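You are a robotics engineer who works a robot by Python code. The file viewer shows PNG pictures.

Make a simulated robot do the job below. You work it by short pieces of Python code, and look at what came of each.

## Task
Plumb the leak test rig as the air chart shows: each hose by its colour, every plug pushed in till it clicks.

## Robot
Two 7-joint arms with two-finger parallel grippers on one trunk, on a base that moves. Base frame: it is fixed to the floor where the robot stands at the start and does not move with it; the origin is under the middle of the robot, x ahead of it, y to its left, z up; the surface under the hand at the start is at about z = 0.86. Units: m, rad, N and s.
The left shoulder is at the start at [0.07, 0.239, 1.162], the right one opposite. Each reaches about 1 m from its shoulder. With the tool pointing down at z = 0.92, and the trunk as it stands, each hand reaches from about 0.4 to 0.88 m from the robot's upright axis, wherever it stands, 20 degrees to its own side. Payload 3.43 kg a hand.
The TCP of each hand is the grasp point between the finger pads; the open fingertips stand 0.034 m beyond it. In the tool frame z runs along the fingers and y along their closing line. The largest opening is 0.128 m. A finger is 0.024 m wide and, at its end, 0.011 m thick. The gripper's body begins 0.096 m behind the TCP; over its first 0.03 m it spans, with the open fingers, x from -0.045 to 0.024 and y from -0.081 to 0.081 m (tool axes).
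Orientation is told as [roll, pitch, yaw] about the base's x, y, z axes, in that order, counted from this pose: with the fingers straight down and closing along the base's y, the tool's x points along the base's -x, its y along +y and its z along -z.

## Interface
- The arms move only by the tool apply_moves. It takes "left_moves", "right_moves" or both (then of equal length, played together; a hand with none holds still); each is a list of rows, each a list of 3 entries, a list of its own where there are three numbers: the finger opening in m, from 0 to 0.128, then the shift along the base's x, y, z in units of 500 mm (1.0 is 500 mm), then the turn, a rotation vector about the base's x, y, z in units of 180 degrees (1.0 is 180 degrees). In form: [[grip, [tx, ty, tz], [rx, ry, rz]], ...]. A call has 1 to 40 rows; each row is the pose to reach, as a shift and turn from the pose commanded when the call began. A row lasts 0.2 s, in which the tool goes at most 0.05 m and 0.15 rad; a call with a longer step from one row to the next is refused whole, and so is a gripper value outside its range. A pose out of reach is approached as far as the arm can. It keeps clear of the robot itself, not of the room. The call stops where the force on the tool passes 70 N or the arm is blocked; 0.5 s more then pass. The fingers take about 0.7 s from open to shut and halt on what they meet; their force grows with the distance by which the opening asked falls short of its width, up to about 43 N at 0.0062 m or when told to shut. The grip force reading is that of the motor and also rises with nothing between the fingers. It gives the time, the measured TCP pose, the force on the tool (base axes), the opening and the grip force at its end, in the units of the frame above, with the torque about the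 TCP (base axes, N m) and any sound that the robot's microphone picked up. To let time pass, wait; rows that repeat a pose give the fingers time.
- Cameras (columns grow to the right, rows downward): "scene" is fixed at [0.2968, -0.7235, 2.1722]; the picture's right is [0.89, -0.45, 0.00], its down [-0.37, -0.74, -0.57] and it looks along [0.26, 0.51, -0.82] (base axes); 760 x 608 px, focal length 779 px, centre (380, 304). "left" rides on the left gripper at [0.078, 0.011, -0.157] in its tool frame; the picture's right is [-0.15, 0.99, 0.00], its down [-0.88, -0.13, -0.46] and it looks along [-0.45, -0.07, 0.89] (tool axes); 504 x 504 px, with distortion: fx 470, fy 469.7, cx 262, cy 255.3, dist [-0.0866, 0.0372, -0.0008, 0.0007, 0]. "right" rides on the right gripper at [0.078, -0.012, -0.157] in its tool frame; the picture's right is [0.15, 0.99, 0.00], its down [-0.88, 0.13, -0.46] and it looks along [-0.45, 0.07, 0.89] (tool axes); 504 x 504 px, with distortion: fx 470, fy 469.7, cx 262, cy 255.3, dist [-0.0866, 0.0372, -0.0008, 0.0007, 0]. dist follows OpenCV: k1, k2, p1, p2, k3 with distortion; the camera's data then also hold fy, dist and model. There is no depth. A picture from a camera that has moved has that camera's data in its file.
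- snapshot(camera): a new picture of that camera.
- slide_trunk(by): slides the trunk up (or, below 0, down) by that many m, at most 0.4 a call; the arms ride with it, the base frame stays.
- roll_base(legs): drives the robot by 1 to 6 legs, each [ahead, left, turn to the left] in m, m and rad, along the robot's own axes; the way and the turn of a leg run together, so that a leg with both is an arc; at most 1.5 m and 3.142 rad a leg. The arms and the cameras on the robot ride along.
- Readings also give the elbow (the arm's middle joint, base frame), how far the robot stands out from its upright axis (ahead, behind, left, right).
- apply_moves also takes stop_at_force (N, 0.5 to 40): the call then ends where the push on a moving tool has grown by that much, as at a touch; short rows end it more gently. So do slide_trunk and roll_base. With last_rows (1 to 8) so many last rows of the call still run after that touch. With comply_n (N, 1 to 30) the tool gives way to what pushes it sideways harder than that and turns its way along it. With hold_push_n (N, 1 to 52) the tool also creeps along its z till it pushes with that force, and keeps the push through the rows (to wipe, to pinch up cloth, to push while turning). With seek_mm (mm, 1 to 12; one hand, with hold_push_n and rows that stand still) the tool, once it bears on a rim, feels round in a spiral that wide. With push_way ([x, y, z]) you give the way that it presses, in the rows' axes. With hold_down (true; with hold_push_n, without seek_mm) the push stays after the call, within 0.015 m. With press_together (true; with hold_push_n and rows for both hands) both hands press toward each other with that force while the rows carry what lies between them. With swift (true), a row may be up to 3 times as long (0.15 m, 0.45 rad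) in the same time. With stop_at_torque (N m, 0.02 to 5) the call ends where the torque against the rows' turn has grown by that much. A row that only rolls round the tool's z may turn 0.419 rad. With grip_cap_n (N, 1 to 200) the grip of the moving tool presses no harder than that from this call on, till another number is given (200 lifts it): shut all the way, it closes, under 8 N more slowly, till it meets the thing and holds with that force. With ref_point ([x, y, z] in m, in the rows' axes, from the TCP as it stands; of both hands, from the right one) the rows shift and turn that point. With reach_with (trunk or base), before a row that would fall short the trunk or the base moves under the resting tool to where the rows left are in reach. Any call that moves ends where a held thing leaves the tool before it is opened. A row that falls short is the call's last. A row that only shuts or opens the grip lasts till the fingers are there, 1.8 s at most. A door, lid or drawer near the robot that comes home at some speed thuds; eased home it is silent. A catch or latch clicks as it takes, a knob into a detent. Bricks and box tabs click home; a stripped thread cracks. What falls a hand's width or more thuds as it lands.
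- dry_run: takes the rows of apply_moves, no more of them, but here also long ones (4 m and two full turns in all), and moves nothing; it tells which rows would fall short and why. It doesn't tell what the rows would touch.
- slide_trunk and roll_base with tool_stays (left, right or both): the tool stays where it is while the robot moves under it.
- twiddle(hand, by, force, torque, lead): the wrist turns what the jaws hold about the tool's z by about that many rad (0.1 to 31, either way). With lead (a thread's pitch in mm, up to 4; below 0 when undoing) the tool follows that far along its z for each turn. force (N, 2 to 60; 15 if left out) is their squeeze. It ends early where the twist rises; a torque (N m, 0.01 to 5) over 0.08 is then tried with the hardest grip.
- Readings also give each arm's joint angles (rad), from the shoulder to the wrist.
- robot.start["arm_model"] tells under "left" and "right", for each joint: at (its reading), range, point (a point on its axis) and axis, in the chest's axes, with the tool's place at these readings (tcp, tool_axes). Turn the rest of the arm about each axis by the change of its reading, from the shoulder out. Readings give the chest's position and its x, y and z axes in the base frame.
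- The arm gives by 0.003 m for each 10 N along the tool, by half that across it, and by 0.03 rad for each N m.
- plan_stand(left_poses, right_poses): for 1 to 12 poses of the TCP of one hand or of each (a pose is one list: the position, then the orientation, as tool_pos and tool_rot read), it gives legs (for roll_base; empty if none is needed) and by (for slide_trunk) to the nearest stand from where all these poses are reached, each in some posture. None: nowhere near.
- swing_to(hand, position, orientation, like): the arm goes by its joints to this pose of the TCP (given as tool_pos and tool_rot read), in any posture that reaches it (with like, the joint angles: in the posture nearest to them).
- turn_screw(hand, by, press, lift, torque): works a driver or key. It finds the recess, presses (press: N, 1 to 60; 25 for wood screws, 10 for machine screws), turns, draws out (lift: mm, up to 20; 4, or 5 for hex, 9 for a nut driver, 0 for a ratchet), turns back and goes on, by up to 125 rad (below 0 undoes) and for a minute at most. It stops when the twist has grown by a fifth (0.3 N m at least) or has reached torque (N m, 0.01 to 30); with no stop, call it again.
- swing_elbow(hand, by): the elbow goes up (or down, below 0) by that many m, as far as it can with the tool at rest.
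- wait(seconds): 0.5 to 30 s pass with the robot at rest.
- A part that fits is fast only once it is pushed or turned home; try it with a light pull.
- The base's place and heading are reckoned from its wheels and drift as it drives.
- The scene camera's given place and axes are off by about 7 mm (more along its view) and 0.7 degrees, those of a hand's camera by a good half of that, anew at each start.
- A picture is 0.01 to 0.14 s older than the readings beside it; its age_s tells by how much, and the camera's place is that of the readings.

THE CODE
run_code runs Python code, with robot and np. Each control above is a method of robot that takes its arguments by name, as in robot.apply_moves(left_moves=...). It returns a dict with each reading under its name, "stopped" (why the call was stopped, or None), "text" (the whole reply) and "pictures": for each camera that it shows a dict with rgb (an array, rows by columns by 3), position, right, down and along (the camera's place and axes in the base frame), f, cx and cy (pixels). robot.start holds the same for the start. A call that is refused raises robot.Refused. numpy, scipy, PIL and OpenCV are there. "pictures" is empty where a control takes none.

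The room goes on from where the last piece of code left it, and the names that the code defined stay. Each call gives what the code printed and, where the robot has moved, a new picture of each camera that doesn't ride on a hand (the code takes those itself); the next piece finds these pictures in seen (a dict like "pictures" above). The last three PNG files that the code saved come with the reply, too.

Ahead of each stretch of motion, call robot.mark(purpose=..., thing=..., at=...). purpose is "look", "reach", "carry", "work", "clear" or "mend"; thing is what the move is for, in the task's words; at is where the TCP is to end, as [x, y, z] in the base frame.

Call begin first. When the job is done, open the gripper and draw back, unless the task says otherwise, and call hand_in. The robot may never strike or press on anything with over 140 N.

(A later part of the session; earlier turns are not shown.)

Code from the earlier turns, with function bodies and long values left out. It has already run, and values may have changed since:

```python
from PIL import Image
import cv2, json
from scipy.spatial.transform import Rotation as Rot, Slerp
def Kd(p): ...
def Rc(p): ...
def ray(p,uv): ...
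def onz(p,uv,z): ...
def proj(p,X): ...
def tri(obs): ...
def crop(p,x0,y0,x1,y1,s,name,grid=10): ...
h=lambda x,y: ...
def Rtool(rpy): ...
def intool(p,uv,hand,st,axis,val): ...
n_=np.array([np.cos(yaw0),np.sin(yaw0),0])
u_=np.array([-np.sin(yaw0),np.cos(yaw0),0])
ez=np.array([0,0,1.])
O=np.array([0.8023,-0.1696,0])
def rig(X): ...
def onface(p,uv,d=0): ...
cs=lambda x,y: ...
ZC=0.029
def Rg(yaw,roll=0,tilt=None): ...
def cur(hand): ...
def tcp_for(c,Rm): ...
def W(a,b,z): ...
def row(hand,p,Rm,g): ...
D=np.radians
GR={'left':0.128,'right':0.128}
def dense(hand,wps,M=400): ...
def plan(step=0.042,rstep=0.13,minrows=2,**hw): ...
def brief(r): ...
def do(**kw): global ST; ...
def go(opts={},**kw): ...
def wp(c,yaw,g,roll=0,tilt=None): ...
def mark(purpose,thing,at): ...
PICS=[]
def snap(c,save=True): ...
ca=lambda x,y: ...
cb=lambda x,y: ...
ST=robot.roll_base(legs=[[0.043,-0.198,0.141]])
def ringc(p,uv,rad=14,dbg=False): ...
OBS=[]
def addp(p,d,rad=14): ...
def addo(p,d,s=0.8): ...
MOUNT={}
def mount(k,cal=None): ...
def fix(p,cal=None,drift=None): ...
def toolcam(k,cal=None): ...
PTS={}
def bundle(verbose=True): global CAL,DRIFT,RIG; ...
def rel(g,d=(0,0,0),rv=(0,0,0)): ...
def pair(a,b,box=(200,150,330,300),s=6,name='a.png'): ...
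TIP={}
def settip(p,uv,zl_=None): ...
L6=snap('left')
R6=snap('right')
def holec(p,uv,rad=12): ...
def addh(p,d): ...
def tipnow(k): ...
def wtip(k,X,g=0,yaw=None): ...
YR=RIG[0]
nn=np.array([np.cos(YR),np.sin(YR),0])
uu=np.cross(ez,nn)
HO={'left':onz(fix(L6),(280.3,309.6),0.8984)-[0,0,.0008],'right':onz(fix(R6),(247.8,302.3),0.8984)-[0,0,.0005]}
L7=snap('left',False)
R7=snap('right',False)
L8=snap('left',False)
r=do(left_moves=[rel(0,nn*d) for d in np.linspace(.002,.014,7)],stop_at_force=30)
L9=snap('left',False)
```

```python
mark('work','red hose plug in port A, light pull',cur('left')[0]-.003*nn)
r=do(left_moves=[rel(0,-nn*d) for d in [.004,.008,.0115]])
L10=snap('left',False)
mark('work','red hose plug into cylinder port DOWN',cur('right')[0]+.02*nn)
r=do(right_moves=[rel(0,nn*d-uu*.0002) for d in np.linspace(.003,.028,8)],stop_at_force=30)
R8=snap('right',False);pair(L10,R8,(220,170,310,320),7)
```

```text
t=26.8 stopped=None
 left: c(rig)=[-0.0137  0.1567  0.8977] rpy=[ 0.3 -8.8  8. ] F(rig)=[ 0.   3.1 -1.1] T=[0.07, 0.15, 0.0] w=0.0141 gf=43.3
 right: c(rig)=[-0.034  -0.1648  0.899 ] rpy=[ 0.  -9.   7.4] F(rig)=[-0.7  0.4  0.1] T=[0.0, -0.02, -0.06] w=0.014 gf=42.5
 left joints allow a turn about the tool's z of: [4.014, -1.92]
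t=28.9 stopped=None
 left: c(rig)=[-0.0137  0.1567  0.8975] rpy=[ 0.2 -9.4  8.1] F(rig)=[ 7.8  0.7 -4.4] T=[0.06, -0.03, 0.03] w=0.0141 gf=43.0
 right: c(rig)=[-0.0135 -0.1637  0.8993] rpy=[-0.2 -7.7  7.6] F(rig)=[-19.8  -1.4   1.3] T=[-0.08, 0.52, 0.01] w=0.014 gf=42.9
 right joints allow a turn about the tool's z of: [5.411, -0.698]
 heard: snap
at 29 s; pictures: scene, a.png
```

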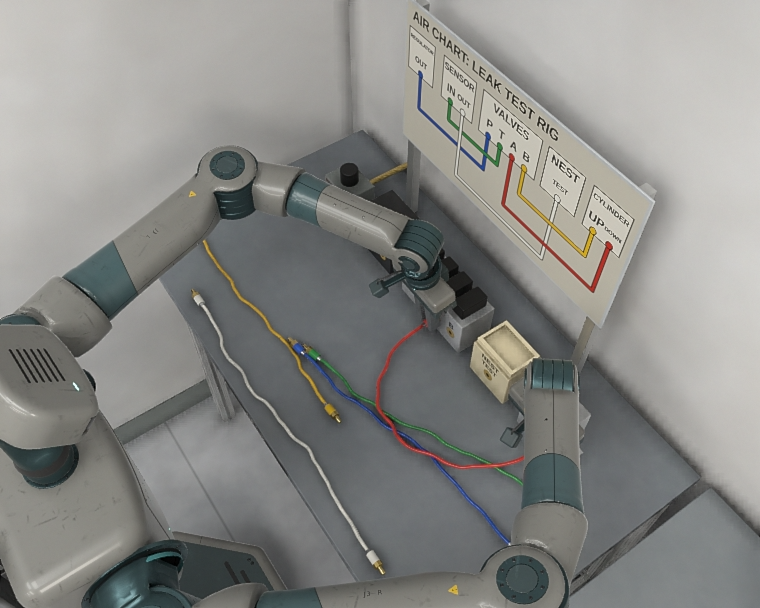

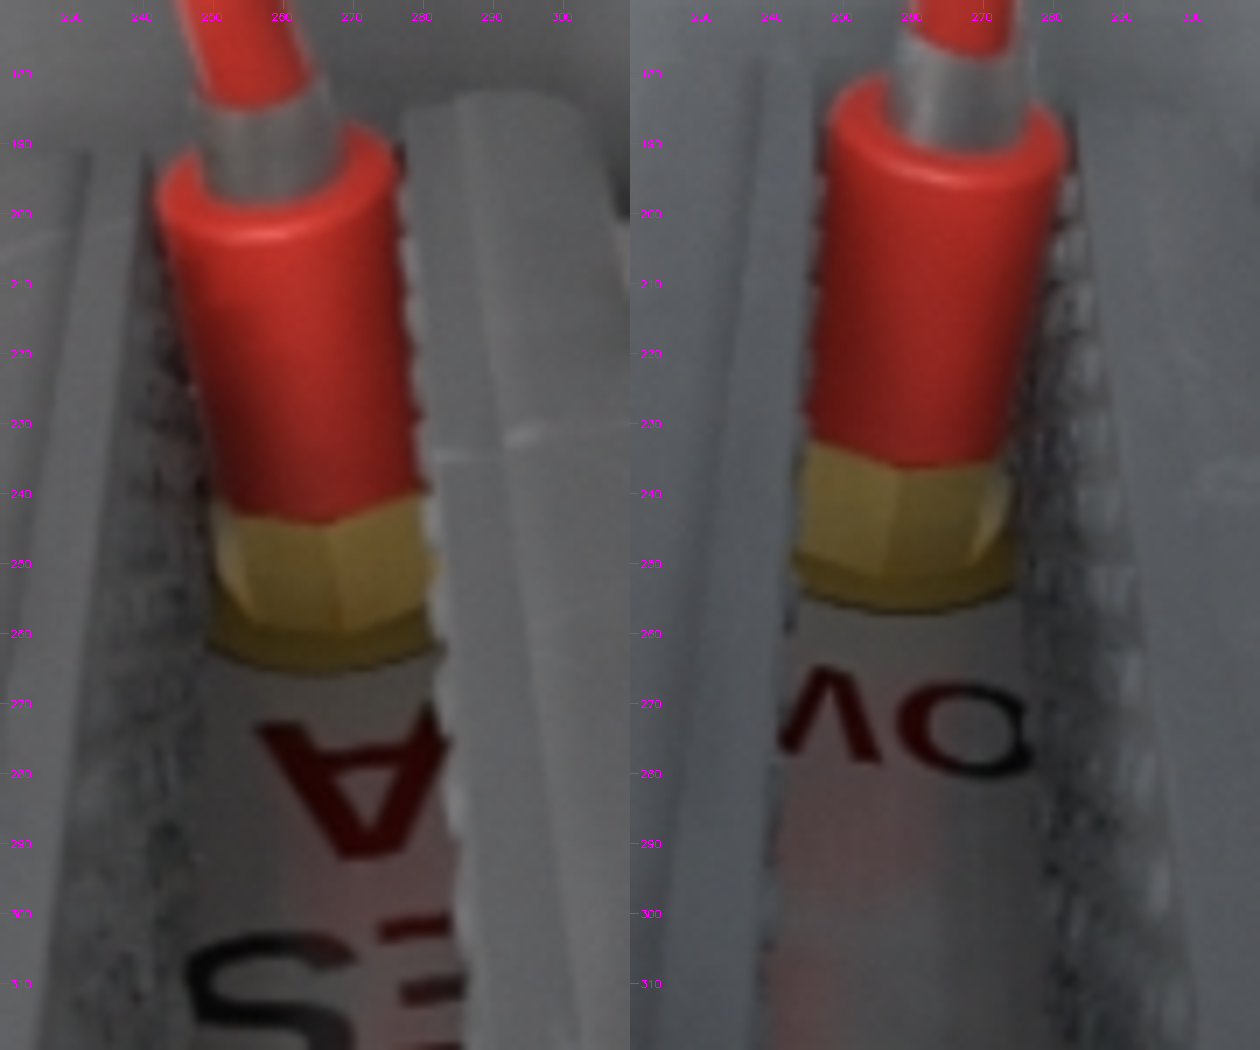

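```python
mark('work','red hose plug in port DOWN, light pull',cur('right')[0]-.003*nn)
r=do(right_moves=[rel(0,-nn*d) for d in [.005,.0105,.0105,.0105]],left_moves=[rel(0,nn*d) for d in [.001,.002,.002,.002]])
R9=snap('right',False);S4=snap('scene',False);L11=snap('left',False)
pair(R8,R9,(220,170,310,320),5)
def ortho(p,z=0.864,a=(-0.42,0.06),b=(-0.38,0.74),res=0.0008,name='c.png'):
    q=fix(p);A=np.arange(a[1],a[0],-res);B=np.arange(b[1],b[0],-res)
    X=O+A[:,None,None]*n_+B[None,:,None]*u_+z*ez
    uv=proj(q,X.reshape(-1,3)).reshape(len(A),len(B),2).astype(np.float32)
    im=cv2.remap(p['rgb'],uv[...,0],uv[...,1],cv2.INTER_CUBIC)
    g=0.05 if res>0.0004 else 0.02
    for x in np.arange(-.4,.8,g):
        i=int(round((a[1]-x)/res));j=int(round((b[1]-x)/res))
        cv2.line(im,(0,i),(8,i),(255,0,255));cv2.putText(im,'%.2f'%x,(10,i+4),0,.38,(255,0,255))
        cv2.line(im,(j,0),(j,8),(255,0,255));cv2.putText(im,'%.2f'%x,(j-15,20),0,.38,(255,0,255))
    if name: Image.fromarray(im).save(name)
    return im
ortho(S4);ortho(S4,a=(-.34,-.12),b=(0.0,0.34),res=.0003,name='b.png');
```

```text
t=29.8 stopped=None
 left: c(rig)=[-0.0138  0.1566  0.8977] rpy=[ 0.3 -8.8  7.9] F(rig)=[-6.8  2.8  0.3] T=[0.04, 0.17, 0.06] w=0.0141 gf=43.3
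 right: c(rig)=[-0.014  -0.1644  0.8983] rpy=[ 0.1 -9.3  7.6] F(rig)=[ 7.3  0.  -3.2] T=[-0.05, -0.12, -0.02] w=0.0139 gf=43.4
 left_mean force: [-5.54, 1.11, -0.28]
 right_mean force: [5.08, 0.42, -2.1]
 left joints allow a turn about the tool's z of: [4.014, -1.92]
 right joints allow a turn about the tool's z of: [5.236, -0.698]
at 30 s; pictures: scene, a.png, c.png, b.png
```

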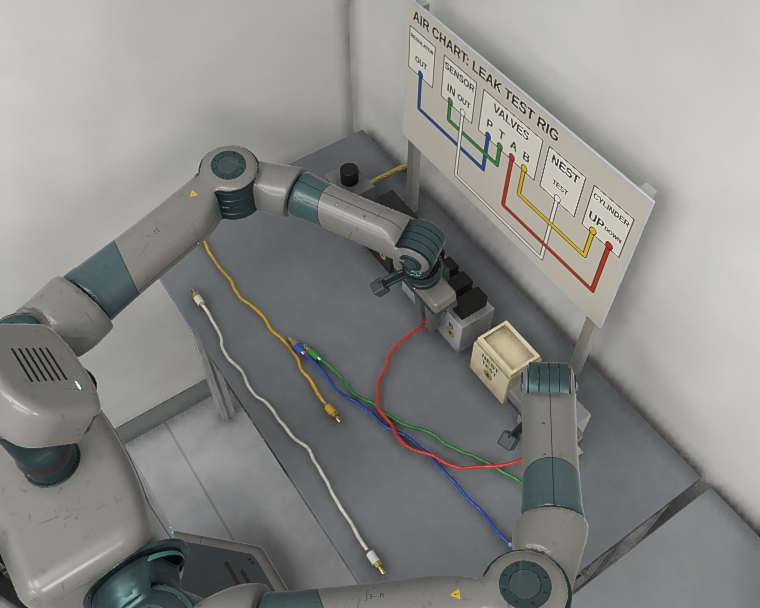

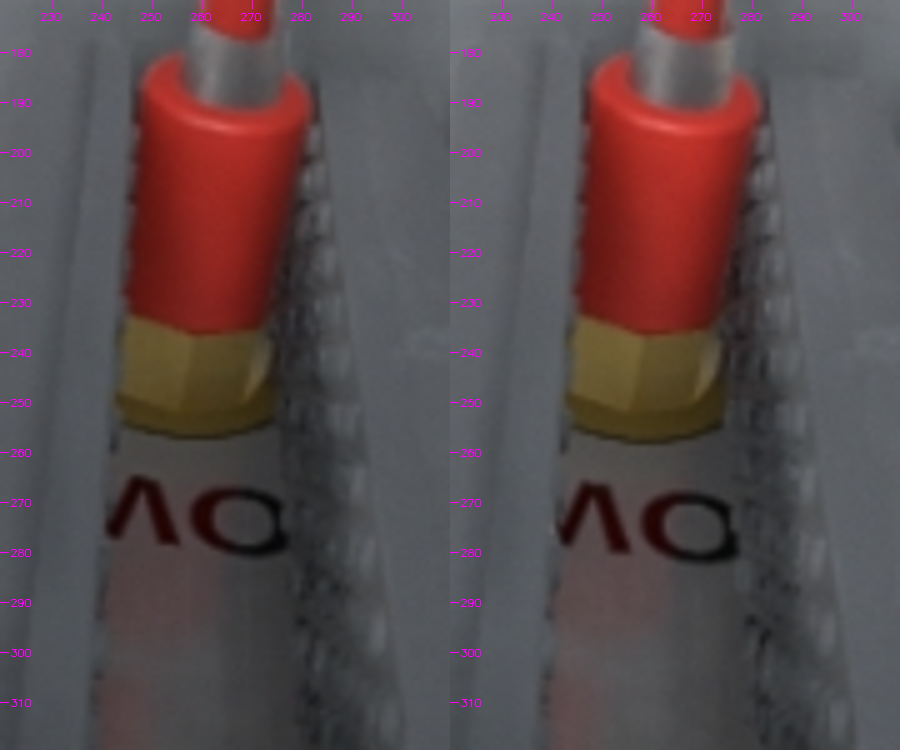

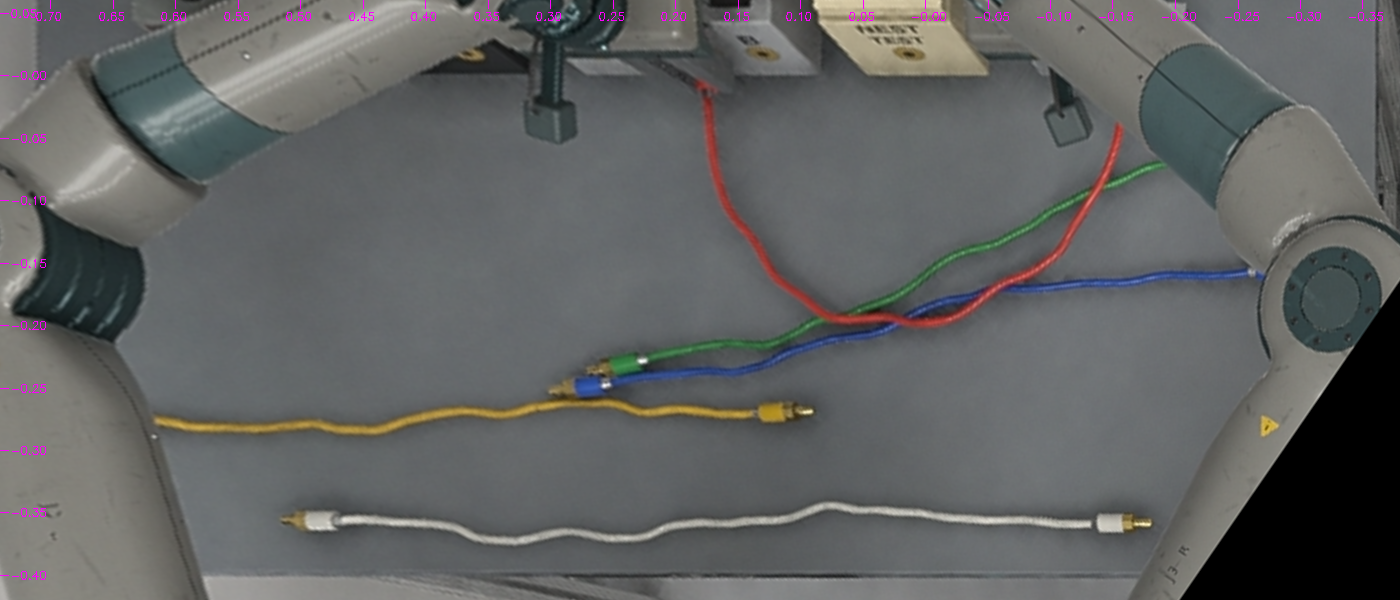

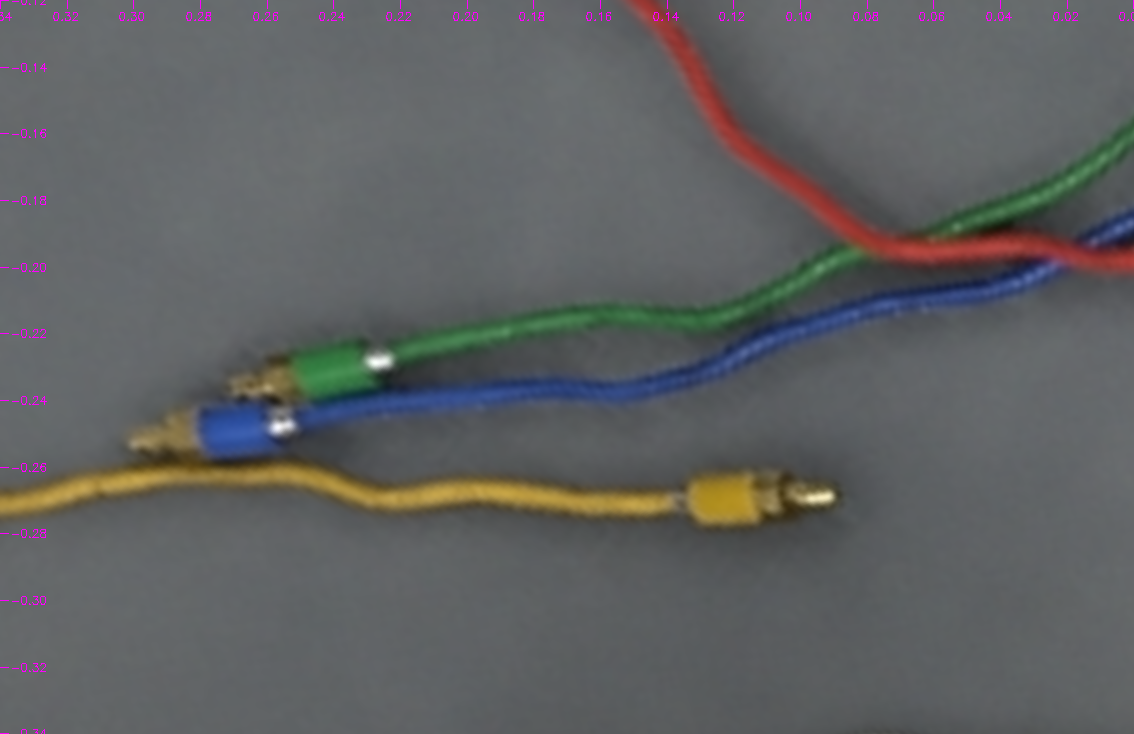

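```python
def picpose(p):
    mo,mR=MOUNT[p['cam']];Rm=Rot.from_matrix(Rc(p)@mR.T).as_matrix();return p['position']-Rm@mo,Rm
for p in PICS:
    if p['cam']!='scene':
        a,b=picpose(p);print(p['id'],p['cam'],a-p['tp'],Rot.from_matrix(b@p['tR'].T).as_rotvec(),p['age_s'])
for i in range(3):
    q=robot.snapshot(camera='left');print(q['text'],q['taken'],picpose(dict(q['pictures']['left'],cam='left'))[0],cur('left')[0])
```

```text
1 left [-0.  0.  0.] [ 0.  0. -0.] 0.112
2 right [-0. -0.  0.] [-0.  0.  0.] 0.121
3 right [0.0022 0.0007 0.0004] [ 0.0004 -0.001  -0.0004] 0.11
5 left [ 0.001  -0.0004  0.0001] [-0.0016  0.0066 -0.0018] 0.123
6 right [0.0015 0.0028 0.001 ] [-0.0016 -0.001  -0.0009] 0.131
8 left [-0.0008  0.0023  0.0013] [-0.0023 -0.     -0.0025] 0.101
9 right [ 0.0026  0.0022 -0.0003] [-0.0002 -0.0047 -0.0017] 0.11
11 left [-0.0009  0.0033 -0.0012] [-0.0038 -0.0021 -0.0029] 0.108
12 right [ 0.0013  0.0009 -0.0005] [ 0.0001 -0.0006  0.0014] 0.117
13 left [ 0.0005  0.001  -0.0006] [-0.0036 -0.0012 -0.0004] 0.106
14 right [ 0.0025  0.0021 -0.0009] [-0.0003 -0.001  -0.0043] 0.114
15 left [ 0.      0.0012 -0.0004] [ 0.      0.0059 -0.0001] 0.13
16 right [-0.0025  0.0011  0.0008] [ 0.001   0.0011 -0.0037] 0.108
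17 left [-0.0005  0.0006 -0.0001] [-0.0005  0.0008 -0.0008] 0.1
18 right [-0.0007  0.0012  0.0014] [ 0.0027 -0.002   0.0011] 0.105
19 left [ 0.0001  0.0004 -0.0004] [-0.0003  0.0044 -0.0023] 0.114
20 left [-0.0014  0.0016  0.001 ] [-0.0011  0.0034 -0.0032] 0.126
21 left [-0.0006  0.0011  0.0013] [-0.003   0.0028 -0.0011] 0.107
22 right [-0.0027  0.0003 -0.0007] [ 0.0026  0.0019 -0.0008] 0.107
23 right [-0.0012  0.0003 -0.0003] [ 0.0005 -0.0005 -0.0023] 0.125
25 left [-0.0006  0.0011  0.0013] [-0.0026  0.0041  0.0006] 0.117
taken  [ 0.7621 -0.016   0.9277] [ 0.7627 -0.0171  0.9264]
taken  [ 0.7621 -0.016   0.9277] [ 0.7627 -0.0171  0.9264]
taken  [ 0.7621 -0.016   0.9277] [ 0.7627 -0.0171  0.9264]
at 30 s; pictures: none, as the robot has not moved
```

```python
OBS.append((L7,'A',np.array([275.5,281.7]),0.5));OBS.append((R7,'DOWN',np.array([249.2,275.5]),0.5))
for p in PICS:
    if p['cam']!='scene': p['p_st']=(p['tp'],p['tR']);p['p_pic']=picpose(p)
def blend(p,a):
    p['tp']=p['p_st'][0]*(1-a)+p['p_pic'][0]*a
    p['tR']=Rot.from_rotvec(a*Rot.from_matrix(p['p_pic'][1]@p['p_st'][1].T).as_rotvec()).as_matrix()@p['p_st'][1]
def resid():
    return np.array([proj(fix(p),PTS[k])[0]-uv for p,k,uv,s in OBS if p['cam']!='scene'])
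for a in [0,0.5,1]:
    for p in PICS:
        if p['cam']!='scene': blend(p,a)
    bundle(False);e=resid();print(a,np.sqrt((e**2).mean()),np.sqrt((e[-13:]**2).mean()),RIG)
bundle()
```

```text
0 0.5165074852881282 0.892450198087254 [0.1331 0.0017 0.898  0.8667 0.0113 0.034 ]
0.5 0.41804352620799495 0.5643268680907634 [0.1325 0.0027 0.8972 0.866  0.0113 0.0338]
1 0.6334567797431119 0.8081414853083655 [0.1318 0.0033 0.8965 0.8653 0.0113 0.0338]
rms 0.8976570807269558
{'scene': array([ 0.0037, -0.0037, -0.0089,  0.0059, -0.0026, -0.0008]), 'left': array([-0.0033, -0.0026,  0.0011, -0.0055, -0.0014,  0.0041]), 'right': array([ 0.    ,  0.0019, -0.0015, -0.0017, -0.0047,  0.001 ])} {0: array([-0.0005, -0.0034,  0.0017])}
yaw 7.551630545553769 [0.0033 0.8965 0.8653 0.0113 0.0338] sd [0.0004 0.0004 0.0009 0.0015 0.0009 0.0014 0.0005 0.0004 0.0009 0.0012 0.0014 0.0024 0.0004 0.0011 0.0014 0.0015 0.0004 0.0007 0.001  0.0002 0.0006]
A [0.0042 0.1584 0.8965]
B [0.004  0.1142 0.8965]
DOWN [ 0.0023 -0.1636  0.8965]
IN [0.0057 0.3968 0.8965]
OUT [0.0054 0.3464 0.8965]
P [0.0048 0.2476 0.8965]
REG [0.0065 0.5233 0.8965]
T [0.0045 0.2031 0.8965]
TEST [ 0.0033 -0.0001  0.8965]
UP [ 0.0026 -0.115   0.8965]
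bL [-0.1495  0.321   0.8653]
bR [-0.1507 -0.2962  0.8653]
gL [-0.0855  0.3563  0.8653]
gR [-0.0899 -0.2613  0.8653]
rL [-0.0299  0.7019  0.8653]
rR [-0.029   0.0822  0.8653]
wL [-0.3547  0.5144  0.8653]
wR [-0.3584 -0.1834  0.8653]
yL [-0.2716  0.705   0.8653]
yR [-0.2687  0.0872  0.8653]
bad 2 right TEST [-0.1867  2.5337]
bad 2 right DOWN [ 2.4947 -0.1495]
bad 6 right DOWN [ 0.2629 -2.278 ]
bad 2 right rR [-0.2977  2.6193]
bad 9 right A [-3.604  -0.4626]
bad 9 right B [-3.651 -0.345]
bad 17 left A [ 0.9144 -2.1458]
[ 0.3568 -0.2522  0.5763 -1.6764  0.016  -0.0774 -0.5751  0.3158  0.2596 -0.6064  0.7528  0.7114  1.7044  0.7929  2.1519 -0.1747  2.6418  0.7908 -0.0557
  0.1275  3.588  -0.7248 -1.2704  0.1951]
at 30 s; pictures: none, as the robot has not moved
```

```python
for p in PICS:
    if p['cam']!='scene': blend(p,0.5)
bundle();YR=RIG[0]; nn=np.array([np.cos(YR),np.sin(YR),0]);uu=np.cross(ez,nn)
def read(k): return np.array(ST[k+'_tool_pos'],float),Rtool(ST[k+'_tool_rot'])
EST={k:[*read(k),9.] for k in GR}   # commanded pose and its variance (mm^2)
def cur(k): return EST[k][0].copy(),EST[k][1].copy()
def fuse(k,p,Rm):
    e=EST[k];g=e[2]/(e[2]+1.2);e[0]=e[0]+g*(p-e[0]);e[1]=Rot.from_rotvec(g*Rot.from_matrix(Rm@e[1].T).as_rotvec()).as_matrix()@e[1];e[2]*=(1-g)
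def loaded(k): return np.linalg.norm(ST[k+'_ft_force'])>3.0
def do(**kw):
    global ST
    r=robot.apply_moves(**kw); ST=r
    for k in GR:
        e=EST[k]
        if k+'_moves' in kw:
            g,d,rv=kw[k+'_moves'][-1];GR[k]=g
            e[0]=e[0]+np.array(d)*.5;e[1]=Rot.from_rotvec(np.array(rv)*np.pi).as_matrix()@e[1]
            e[2]+=min(0.6,0.03+3*np.linalg.norm(d)*.5)
            if r['stopped'] or (not loaded(k) and np.linalg.norm(read(k)[0]-e[0])>.006): e[2]=100.;fuse(k,*read(k));continue
        if not loaded(k): fuse(k,*read(k))
    brief(r)
    print(' est',{k:rig(EST[k][0]+EST[k][1][:,2]*ZC) for k in GR},'elbowL',rig(np.array(r['left_elbow'])))
    return r
LASTP={}
def snap(c,save=True):
    p=robot.snapshot(camera=c)['pictures'][c]; p['cam']=c
    if c!='scene':
        pp=picpose(p)
        if loaded(c): p['p_st']=read(c);p['p_pic']=pp;blend(p,.5)
        else:
            if c not in LASTP or np.abs(LASTP[c]-pp[0]).max()>1e-5: fuse(c,*pp)
            p['tp'],p['tR']=cur(c)
        LASTP[c]=pp[0]
    p['id']=len(PICS);PICS.append(p)
    if save:
        im=Image.fromarray(p['rgb']); im.resize((im.width*2,im.height*2),Image.BICUBIC).save(c+'.png')
    return p
wl=[wp(W(-0.022,0.157,0.93),YR,0.028),wp(W(-0.13,0.16,0.97),D(45),0.02),wp(W(-0.236,0.165,0.925),D(96),0.014)]
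wr=[wp(W(-0.022,-0.164,0.93),YR,0.028),wp(W(-0.10,-0.21,0.97),D(-30),0.03),wp(W(-0.158,-0.282,0.925),D(-82),0.03)]
GR0=dict(GR);GR.update(left=.028,right=.028)
pn=plan(left=wl,right=wr);print(len(pn['left_moves']));dr=robot.dry_run(**pn)['text'];print(dr)
if dr.startswith('every'):
    mark('clear','red hose',wl[0][0])
    do(left_moves=[rel(.028)],right_moves=[rel(.028)])
    mark('reach','blue hose',wl[-1][0])
    r=go(left=wl,right=wr)
    L12=snap('left');R10=snap('right');S5=snap('scene',False);ortho(S5)
```

```text
rms 0.6729157935896508
{'scene': array([ 0.005 , -0.0015, -0.0096,  0.005 , -0.0016, -0.0012]), 'left': array([-0.0038, -0.002 ,  0.0013, -0.0029,  0.001 ,  0.0051]), 'right': array([-0.0001,  0.0017, -0.002 , -0.0037, -0.0033,  0.0022])} {0: array([ 0.0007, -0.0022, -0.0003])}
yaw 7.588911425925355 [0.0027 0.8972 0.866  0.0113 0.0338] sd [0.0003 0.0003 0.0008 0.0014 0.0009 0.0015 0.0005 0.0004 0.0008 0.0013 0.0014 0.0023 0.0004 0.0012 0.0015 0.0018 0.0004 0.0007 0.001  0.0002 0.0005]
A [0.0035 0.1581 0.8972]
B [0.0033 0.1138 0.8972]
DOWN [ 0.0018 -0.1642  0.8972]
IN [0.0048 0.3957 0.8972]
OUT [0.0045 0.3455 0.8972]
P [0.004  0.2466 0.8972]
REG [0.0055 0.5213 0.8972]
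T [0.0038 0.2023 0.8972]
TEST [ 0.0027 -0.0003  0.8972]
UP [ 0.002  -0.1151  0.8972]
bL [-0.1499  0.3203  0.866 ]
bR [-0.1514 -0.2954  0.866 ]
gL [-0.086   0.3554  0.866 ]
gR [-0.0905 -0.2608  0.866 ]
rL [-0.0297  0.6999  0.866 ]
rR [-0.0298  0.082   0.866 ]
wL [-0.3539  0.5136  0.866 ]
wR [-0.3584 -0.183   0.866 ]
yL [-0.2716  0.7033  0.866 ]
yR [-0.2685  0.0876  0.866 ]
bad 16 right DOWN [-1.3417 -2.6408]
bad 17 left A [ 0.5539 -2.5896]
[ 0.0776 -0.1563  0.3711 -1.4007  0.105  -0.0719 -0.4019  0.5953  0.2344 -0.3437  0.7675  1.0089  0.9429  0.4272  1.5037 -0.4999  2.3688  0.8156 -0.5051
  0.0045  3.3151 -0.644  -1.4546  0.2535]
15
every row is in reach
t=31.2 stopped=None
 left: c(rig)=[-0.0142  0.1564  0.8996] rpy=[ 0.5 -8.5  8.1] F(rig)=[-0.1  0.4 -0.4] T=[0.04, -0.02, 0.02] w=0.0282 gf=0.0
 right: c(rig)=[-0.0139 -0.1647  0.8977] rpy=[ 0.1 -9.2  7.5] F(rig)=[ 0.1  0.4 -0.1] T=[0.04, -0.02, 0.0] w=0.0279 gf=0.0
 left_mean force: [-0.8, 0.41, -0.03]
 right_mean force: [-0.14, 0.19, 0.08]
 left joints allow a turn about the tool's z of: [4.014, -1.92]
 right joints allow a turn about the tool's z of: [5.236, -0.698]
 est {'left': array([-0.0142,  0.1564,  0.8994]), 'right': array([-0.0139, -0.1647,  0.8977])} elbowL [-0.258   0.4269  1.1978]
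t=35.6 stopped=None
 left: c(rig)=[-0.2357  0.1648  0.9251] rpy=[-0.1 -9.5 95.7] F(rig)=[ 0.2  0.2 -0.2] T=[-0.02, -0.01, 0.01] w=0.015 gf=0.1
 right: c(rig)=[-0.162  -0.2831  0.9263] rpy=[ -0.3  -8.9 -81.9] F(rig)=[0.9 0.2 0.4] T=[0.02, 0.03, 0.0] w=0.0279 gf=0.1
 left joints allow a turn about the tool's z of: [6.109, -0.175]
 right joints allow a turn about the tool's z of: [3.665, -2.269]
 est {'left': array([-0.2358,  0.1649,  0.9251]), 'right': array([-0.1603, -0.2826,  0.9258])} elbowL [-0.3086  0.3998  1.371 ]
at 36 s; pictures: scene, left.png, right.png, c.png
```

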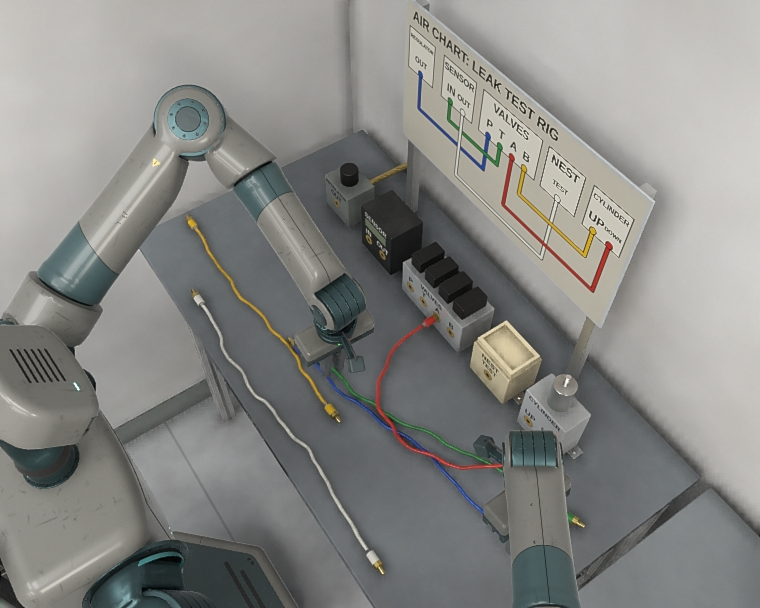

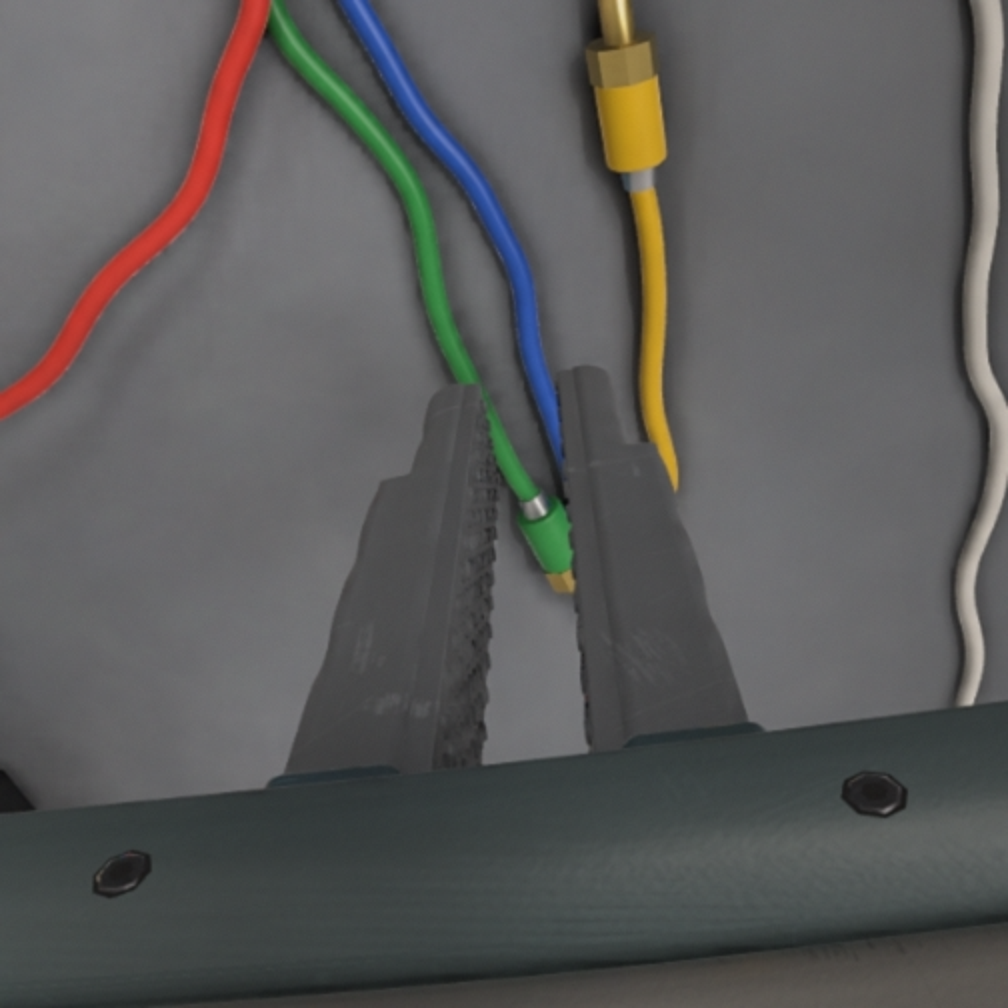

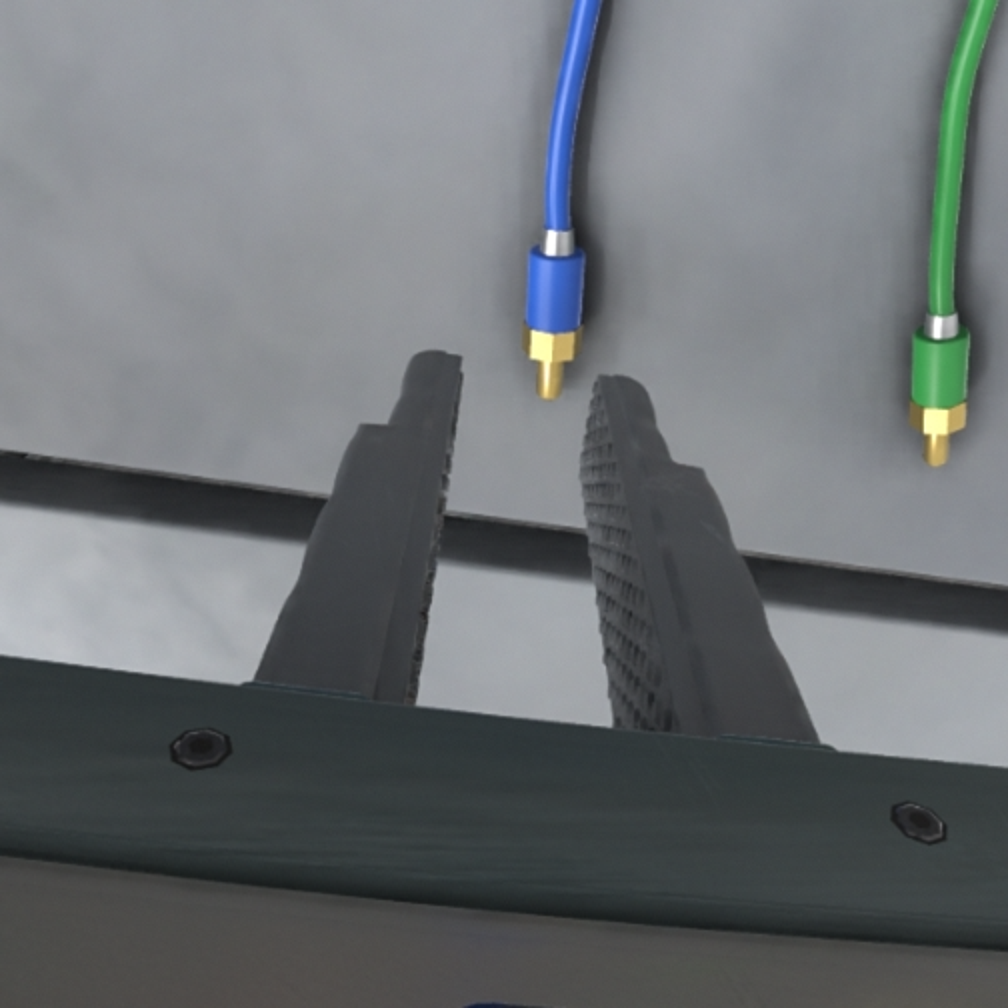

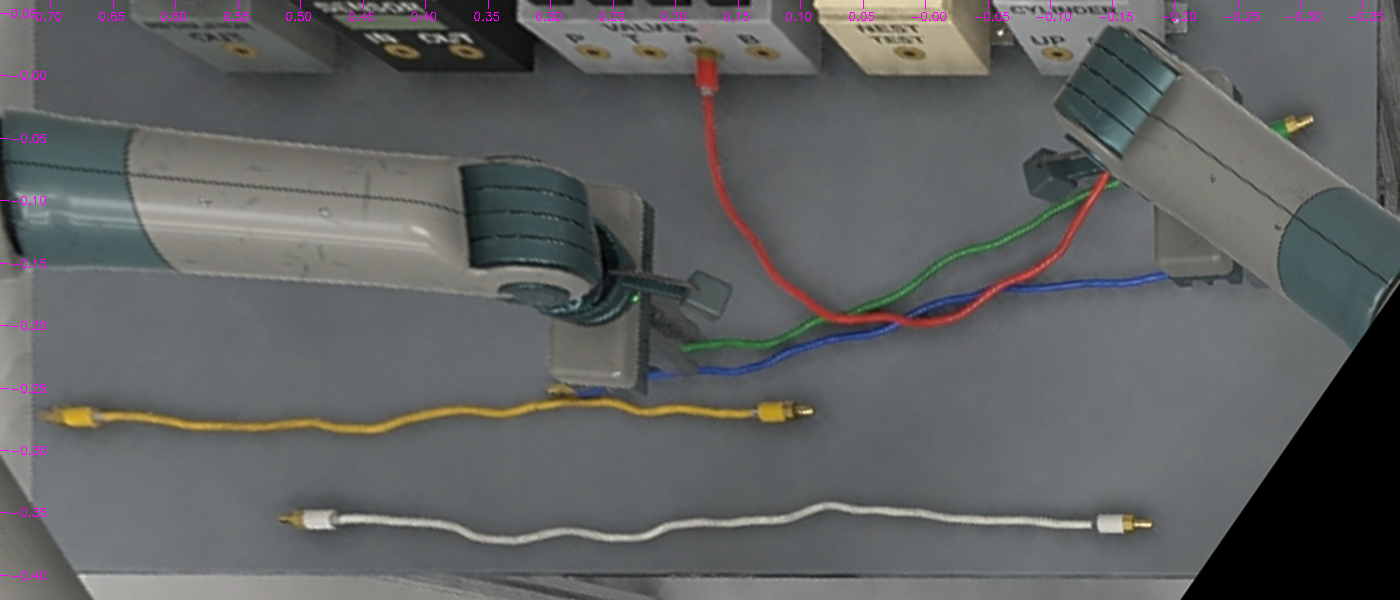

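```python
ZL=0.8665; ZP=ZL+0.0312
def plugpose(p,rear,tip):
    # rear: middle of the ferrule's hose end, tip: end of the stem (2x pixels)
    q=fix(p);A=onz(q,h(*rear),ZL+.001);B=onz(q,h(*tip),ZL+.002);d=B-A;d[2]=0;l=np.linalg.norm(d);d/=l
    c=B-d*0.031;c[2]=ZL;y=np.arctan2(d[1],d[0]);print('plug c',rig(c),'yaw',np.degrees(y),'len',l);return c,y
cBR,yBR=plugpose(R10,(558,231),(548,398));cGR,yGR=plugpose(R10,(942,315),(935,465));cYR,yYR=plugpose(L12,(640,191),(613,-8))
q=fix(L12)
print('blue',[rig(onz(q,h(*uv),.863)) for uv in [(508,250),(522,285),(527,325),(538,375),(552,430)]])
print('green',[rig(onz(q,h(*uv),.863)) for uv in [(424,240),(432,285),(442,325),(465,375),(510,465)]])
print('yel',[rig(onz(q,h(*uv),.863)) for uv in [(652,250),(655,325),(651,385),(668,470)]])
```

```text
plug c [-0.1542 -0.2765  0.8665] yaw -75.8633443760927 len 0.04759406702457431
plug c [-0.0455 -0.2817  0.8665] yaw -62.03981421329595 len 0.047947286710025065
plug c [-0.2703  0.1246  0.8665] yaw -81.19304626586712 len 0.04496821846740359
blue [array([-0.2359,  0.1488,  0.863 ]), array([-0.2376,  0.1589,  0.863 ]), array([-0.2368,  0.1704,  0.863 ]), array([-0.2371,  0.1858,  0.863 ]), array([-0.2379,  0.2043,  0.863 ])]
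green [array([-0.2155,  0.142 ,  0.863 ]), array([-0.2146,  0.1543,  0.863 ]), array([-0.2145,  0.1659,  0.863 ]), array([-0.2172,  0.1818,  0.863 ]), array([-0.2237,  0.2137,  0.863 ])]
yel [array([-0.2722,  0.1559,  0.863 ]), array([-0.2707,  0.177 ,  0.863 ]), array([-0.2677,  0.1952,  0.863 ]), array([-0.2696,  0.225 ,  0.863 ])]
at 36 s; pictures: none, as the robot has not moved
```

```python
ZG=0.8677
def at(c,z): return np.array([c[0],c[1],z])
wl=[wp(W(-0.2383,0.163,0.885),D(97),0.014),wp(W(-0.2383,0.163,0.868),D(97),0.014)]
wr=[wp(at(cBR,0.89),yBR,0.03),wp(at(cBR,0.868),yBR,0.03)]
mark('reach','blue hose',wr[-1][0])
r=go(left=wl,right=wr,step=.02)
if not r['stopped'] and abs(r['left_ft_force'][2])<6:
    wl=[wp(W(-0.209,0.166,0.868),D(97),0.03)]
    mark('mend','bunched ends of the blue and green hoses',wl[-1][0])
    pn=plan(left=wl,step=.012);N=len(pn['left_moves'])
    r=do(**pn)
    L13=snap('left');R11=snap('right',False);S6=snap('scene',False)
    plugp=proj(fix(R11),cBR+0.031*np.array([np.cos(yBR),np.sin(yBR),0])+.002*ez);print(plugp);pair(L13,R11)
```

```text
t=37.9 stopped=None
 left: c(rig)=[-0.238   0.1634  0.8674] rpy=[-0.2 -9.3 96.9] F(rig)=[-0.2  0.3 -0.4] T=[0.01, -0.03, 0.0] w=0.015 gf=0.0
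 right: c(rig)=[-0.1564 -0.2757  0.8695] rpy=[ -0.1  -9.1 -76.1] F(rig)=[-0.4 -0.5  0.9] T=[-0.04, 0.02, 0.0] w=0.0279 gf=0.1
 left joints allow a turn about the tool's z of: [6.109, 0.0]
 right joints allow a turn about the tool's z of: [3.665, -2.269]
 est {'left': array([-0.2382,  0.1631,  0.8678]), 'right': array([-0.1549, -0.2762,  0.8685])} elbowL [-0.3054  0.3382  1.3795]
t=39.1 stopped=None
 left: c(rig)=[-0.2088  0.1669  0.8671] rpy=[-0.1 -9.3 97. ] F(rig)=[ 0.4 -0.8  0.6] T=[0.02, 0.02, 0.01] w=0.03 gf=0.2
 right: c(rig)=[-0.1561 -0.2755  0.8684] rpy=[ -0.1  -9.1 -76.1] F(rig)=[-0.4 -0.5  1.5] T=[0.0, 0.0, -0.01] w=0.0279 gf=0.1
 left joints allow a turn about the tool's z of: [5.934, -0.175]
 est {'left': array([-0.2089,  0.1663,  0.8677]), 'right': array([-0.1552, -0.276 ,  0.8685])} elbowL [-0.2975  0.3489  1.3706]
[[254.3089 270.6517]]
at 40 s; pictures: scene, left.png, a.png
```

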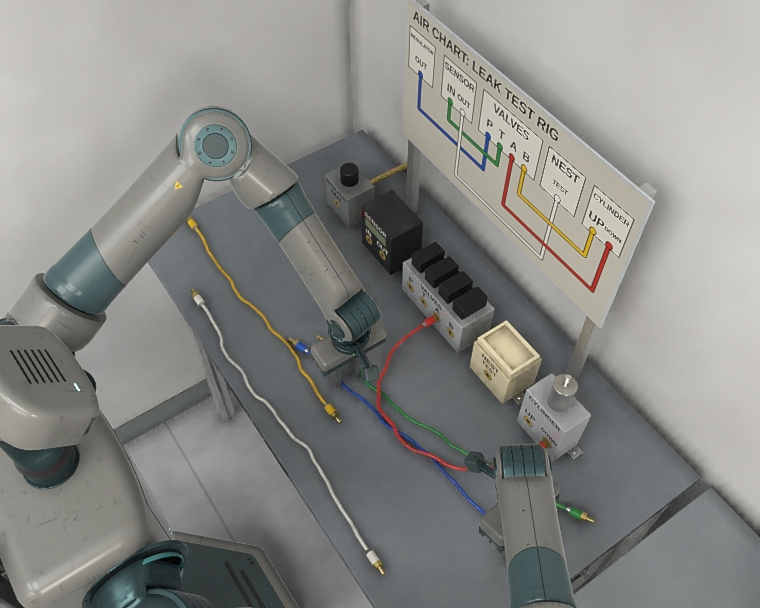

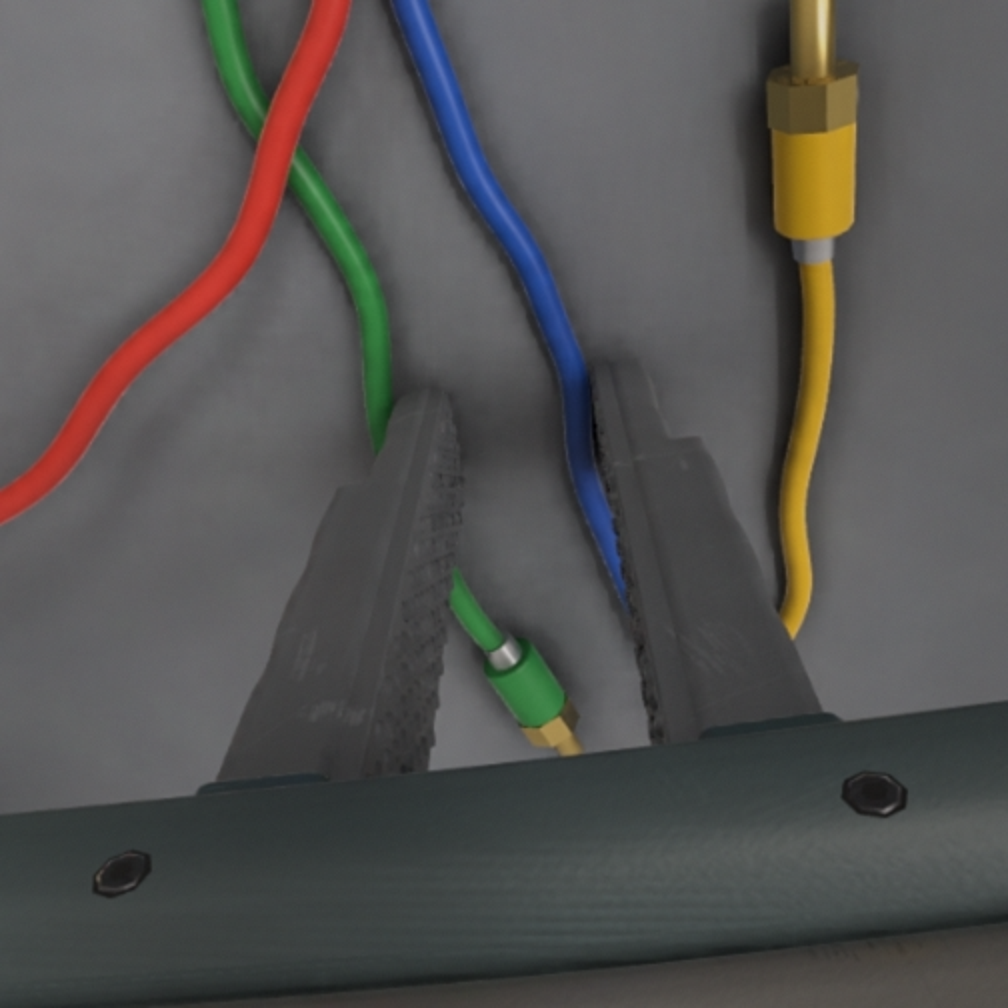

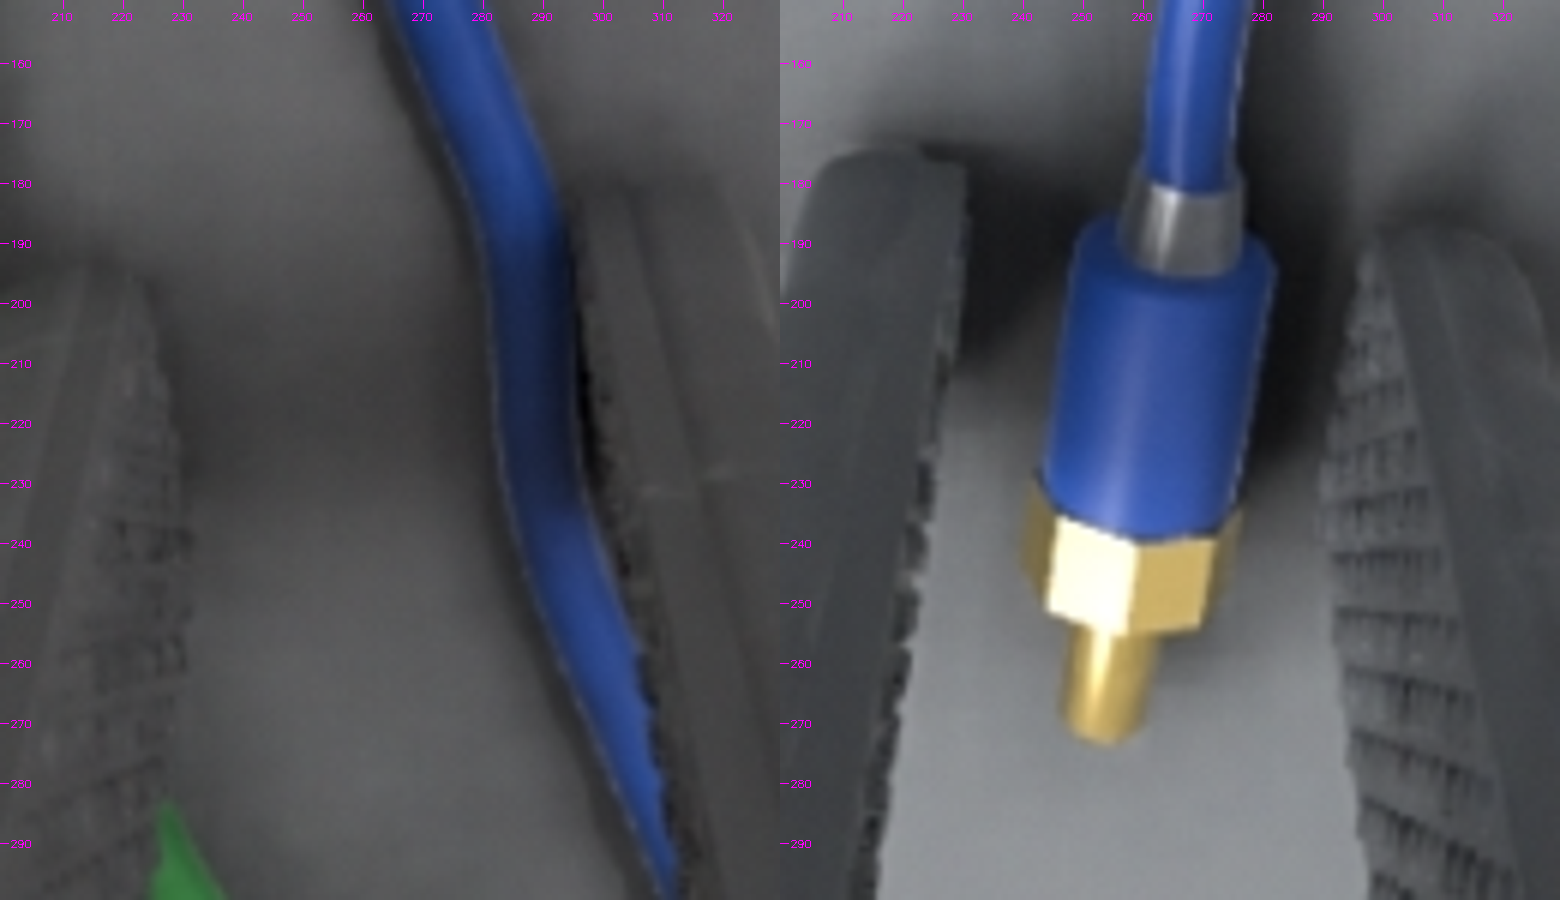

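```python
ortho(S6,a=(-.32,-.15),b=(0.1,0.38),res=.00025,name='b.png');ortho(S6)
cGL,yGL=plugpose(L13,(500,648),(575,760))
```

```text
plug c [-0.1965  0.2438  0.8665] yaw 113.54159455292849 len 0.04780281708896017
at 40 s; pictures: b.png, c.png
```

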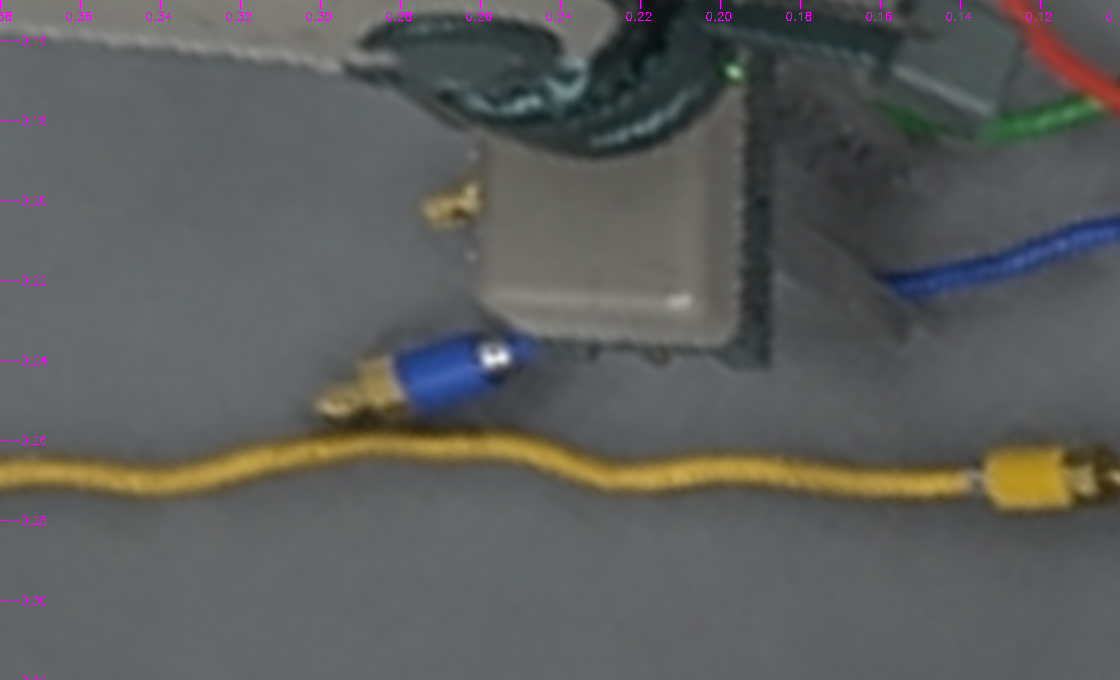

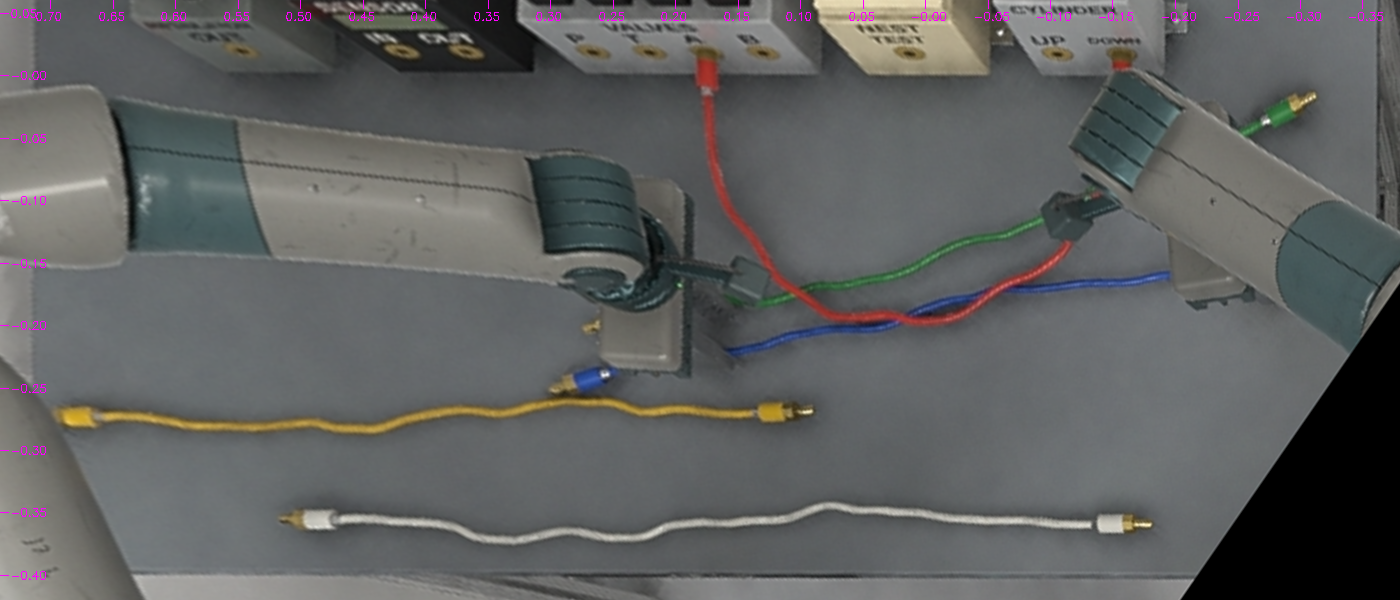

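```python
wl=[wp(W(-0.209,0.21,0.868),D(97),0.026),wp(W(-0.201,0.222,0.868),D(97),0.026),wp(W(-0.207,0.232,0.89),D(100),0.026),wp(W(-0.224,0.272,0.90),D(108),0.026)]
pn=plan(left=wl,step=.018);print(len(pn['left_moves']));dr=robot.dry_run(**pn)['text'];print(dr)
if dr.startswith('every'):
    mark('mend','left plug of the blue hose',wl[-1][0])
    r=do(**pn)
    L14=snap('left');S7=snap('scene',False);ortho(S7)
```

```text
9
every row is in reach
t=43.6 stopped=None
 left: c(rig)=[-0.2237  0.2713  0.8987] rpy=[ -0.1  -8.9 108. ] F(rig)=[-0.3  0.3 -0.5] T=[-0.01, 0.01, 0.03] w=0.0271 gf=0.0
 right: c(rig)=[-0.1562 -0.2754  0.8685] rpy=[ -0.1  -9.1 -76.1] F(rig)=[-0.6  0.1  0. ] T=[-0.02, 0.0, -0.01] w=0.0279 gf=0.1
 left joints allow a turn about the tool's z of: [6.109, 0.0]
 est {'left': array([-0.2239,  0.2718,  0.8996]), 'right': array([-0.1554, -0.2754,  0.8683])} elbowL [-0.3331  0.4712  1.3759]
at 44 s; pictures: scene, left.png, c.png
```

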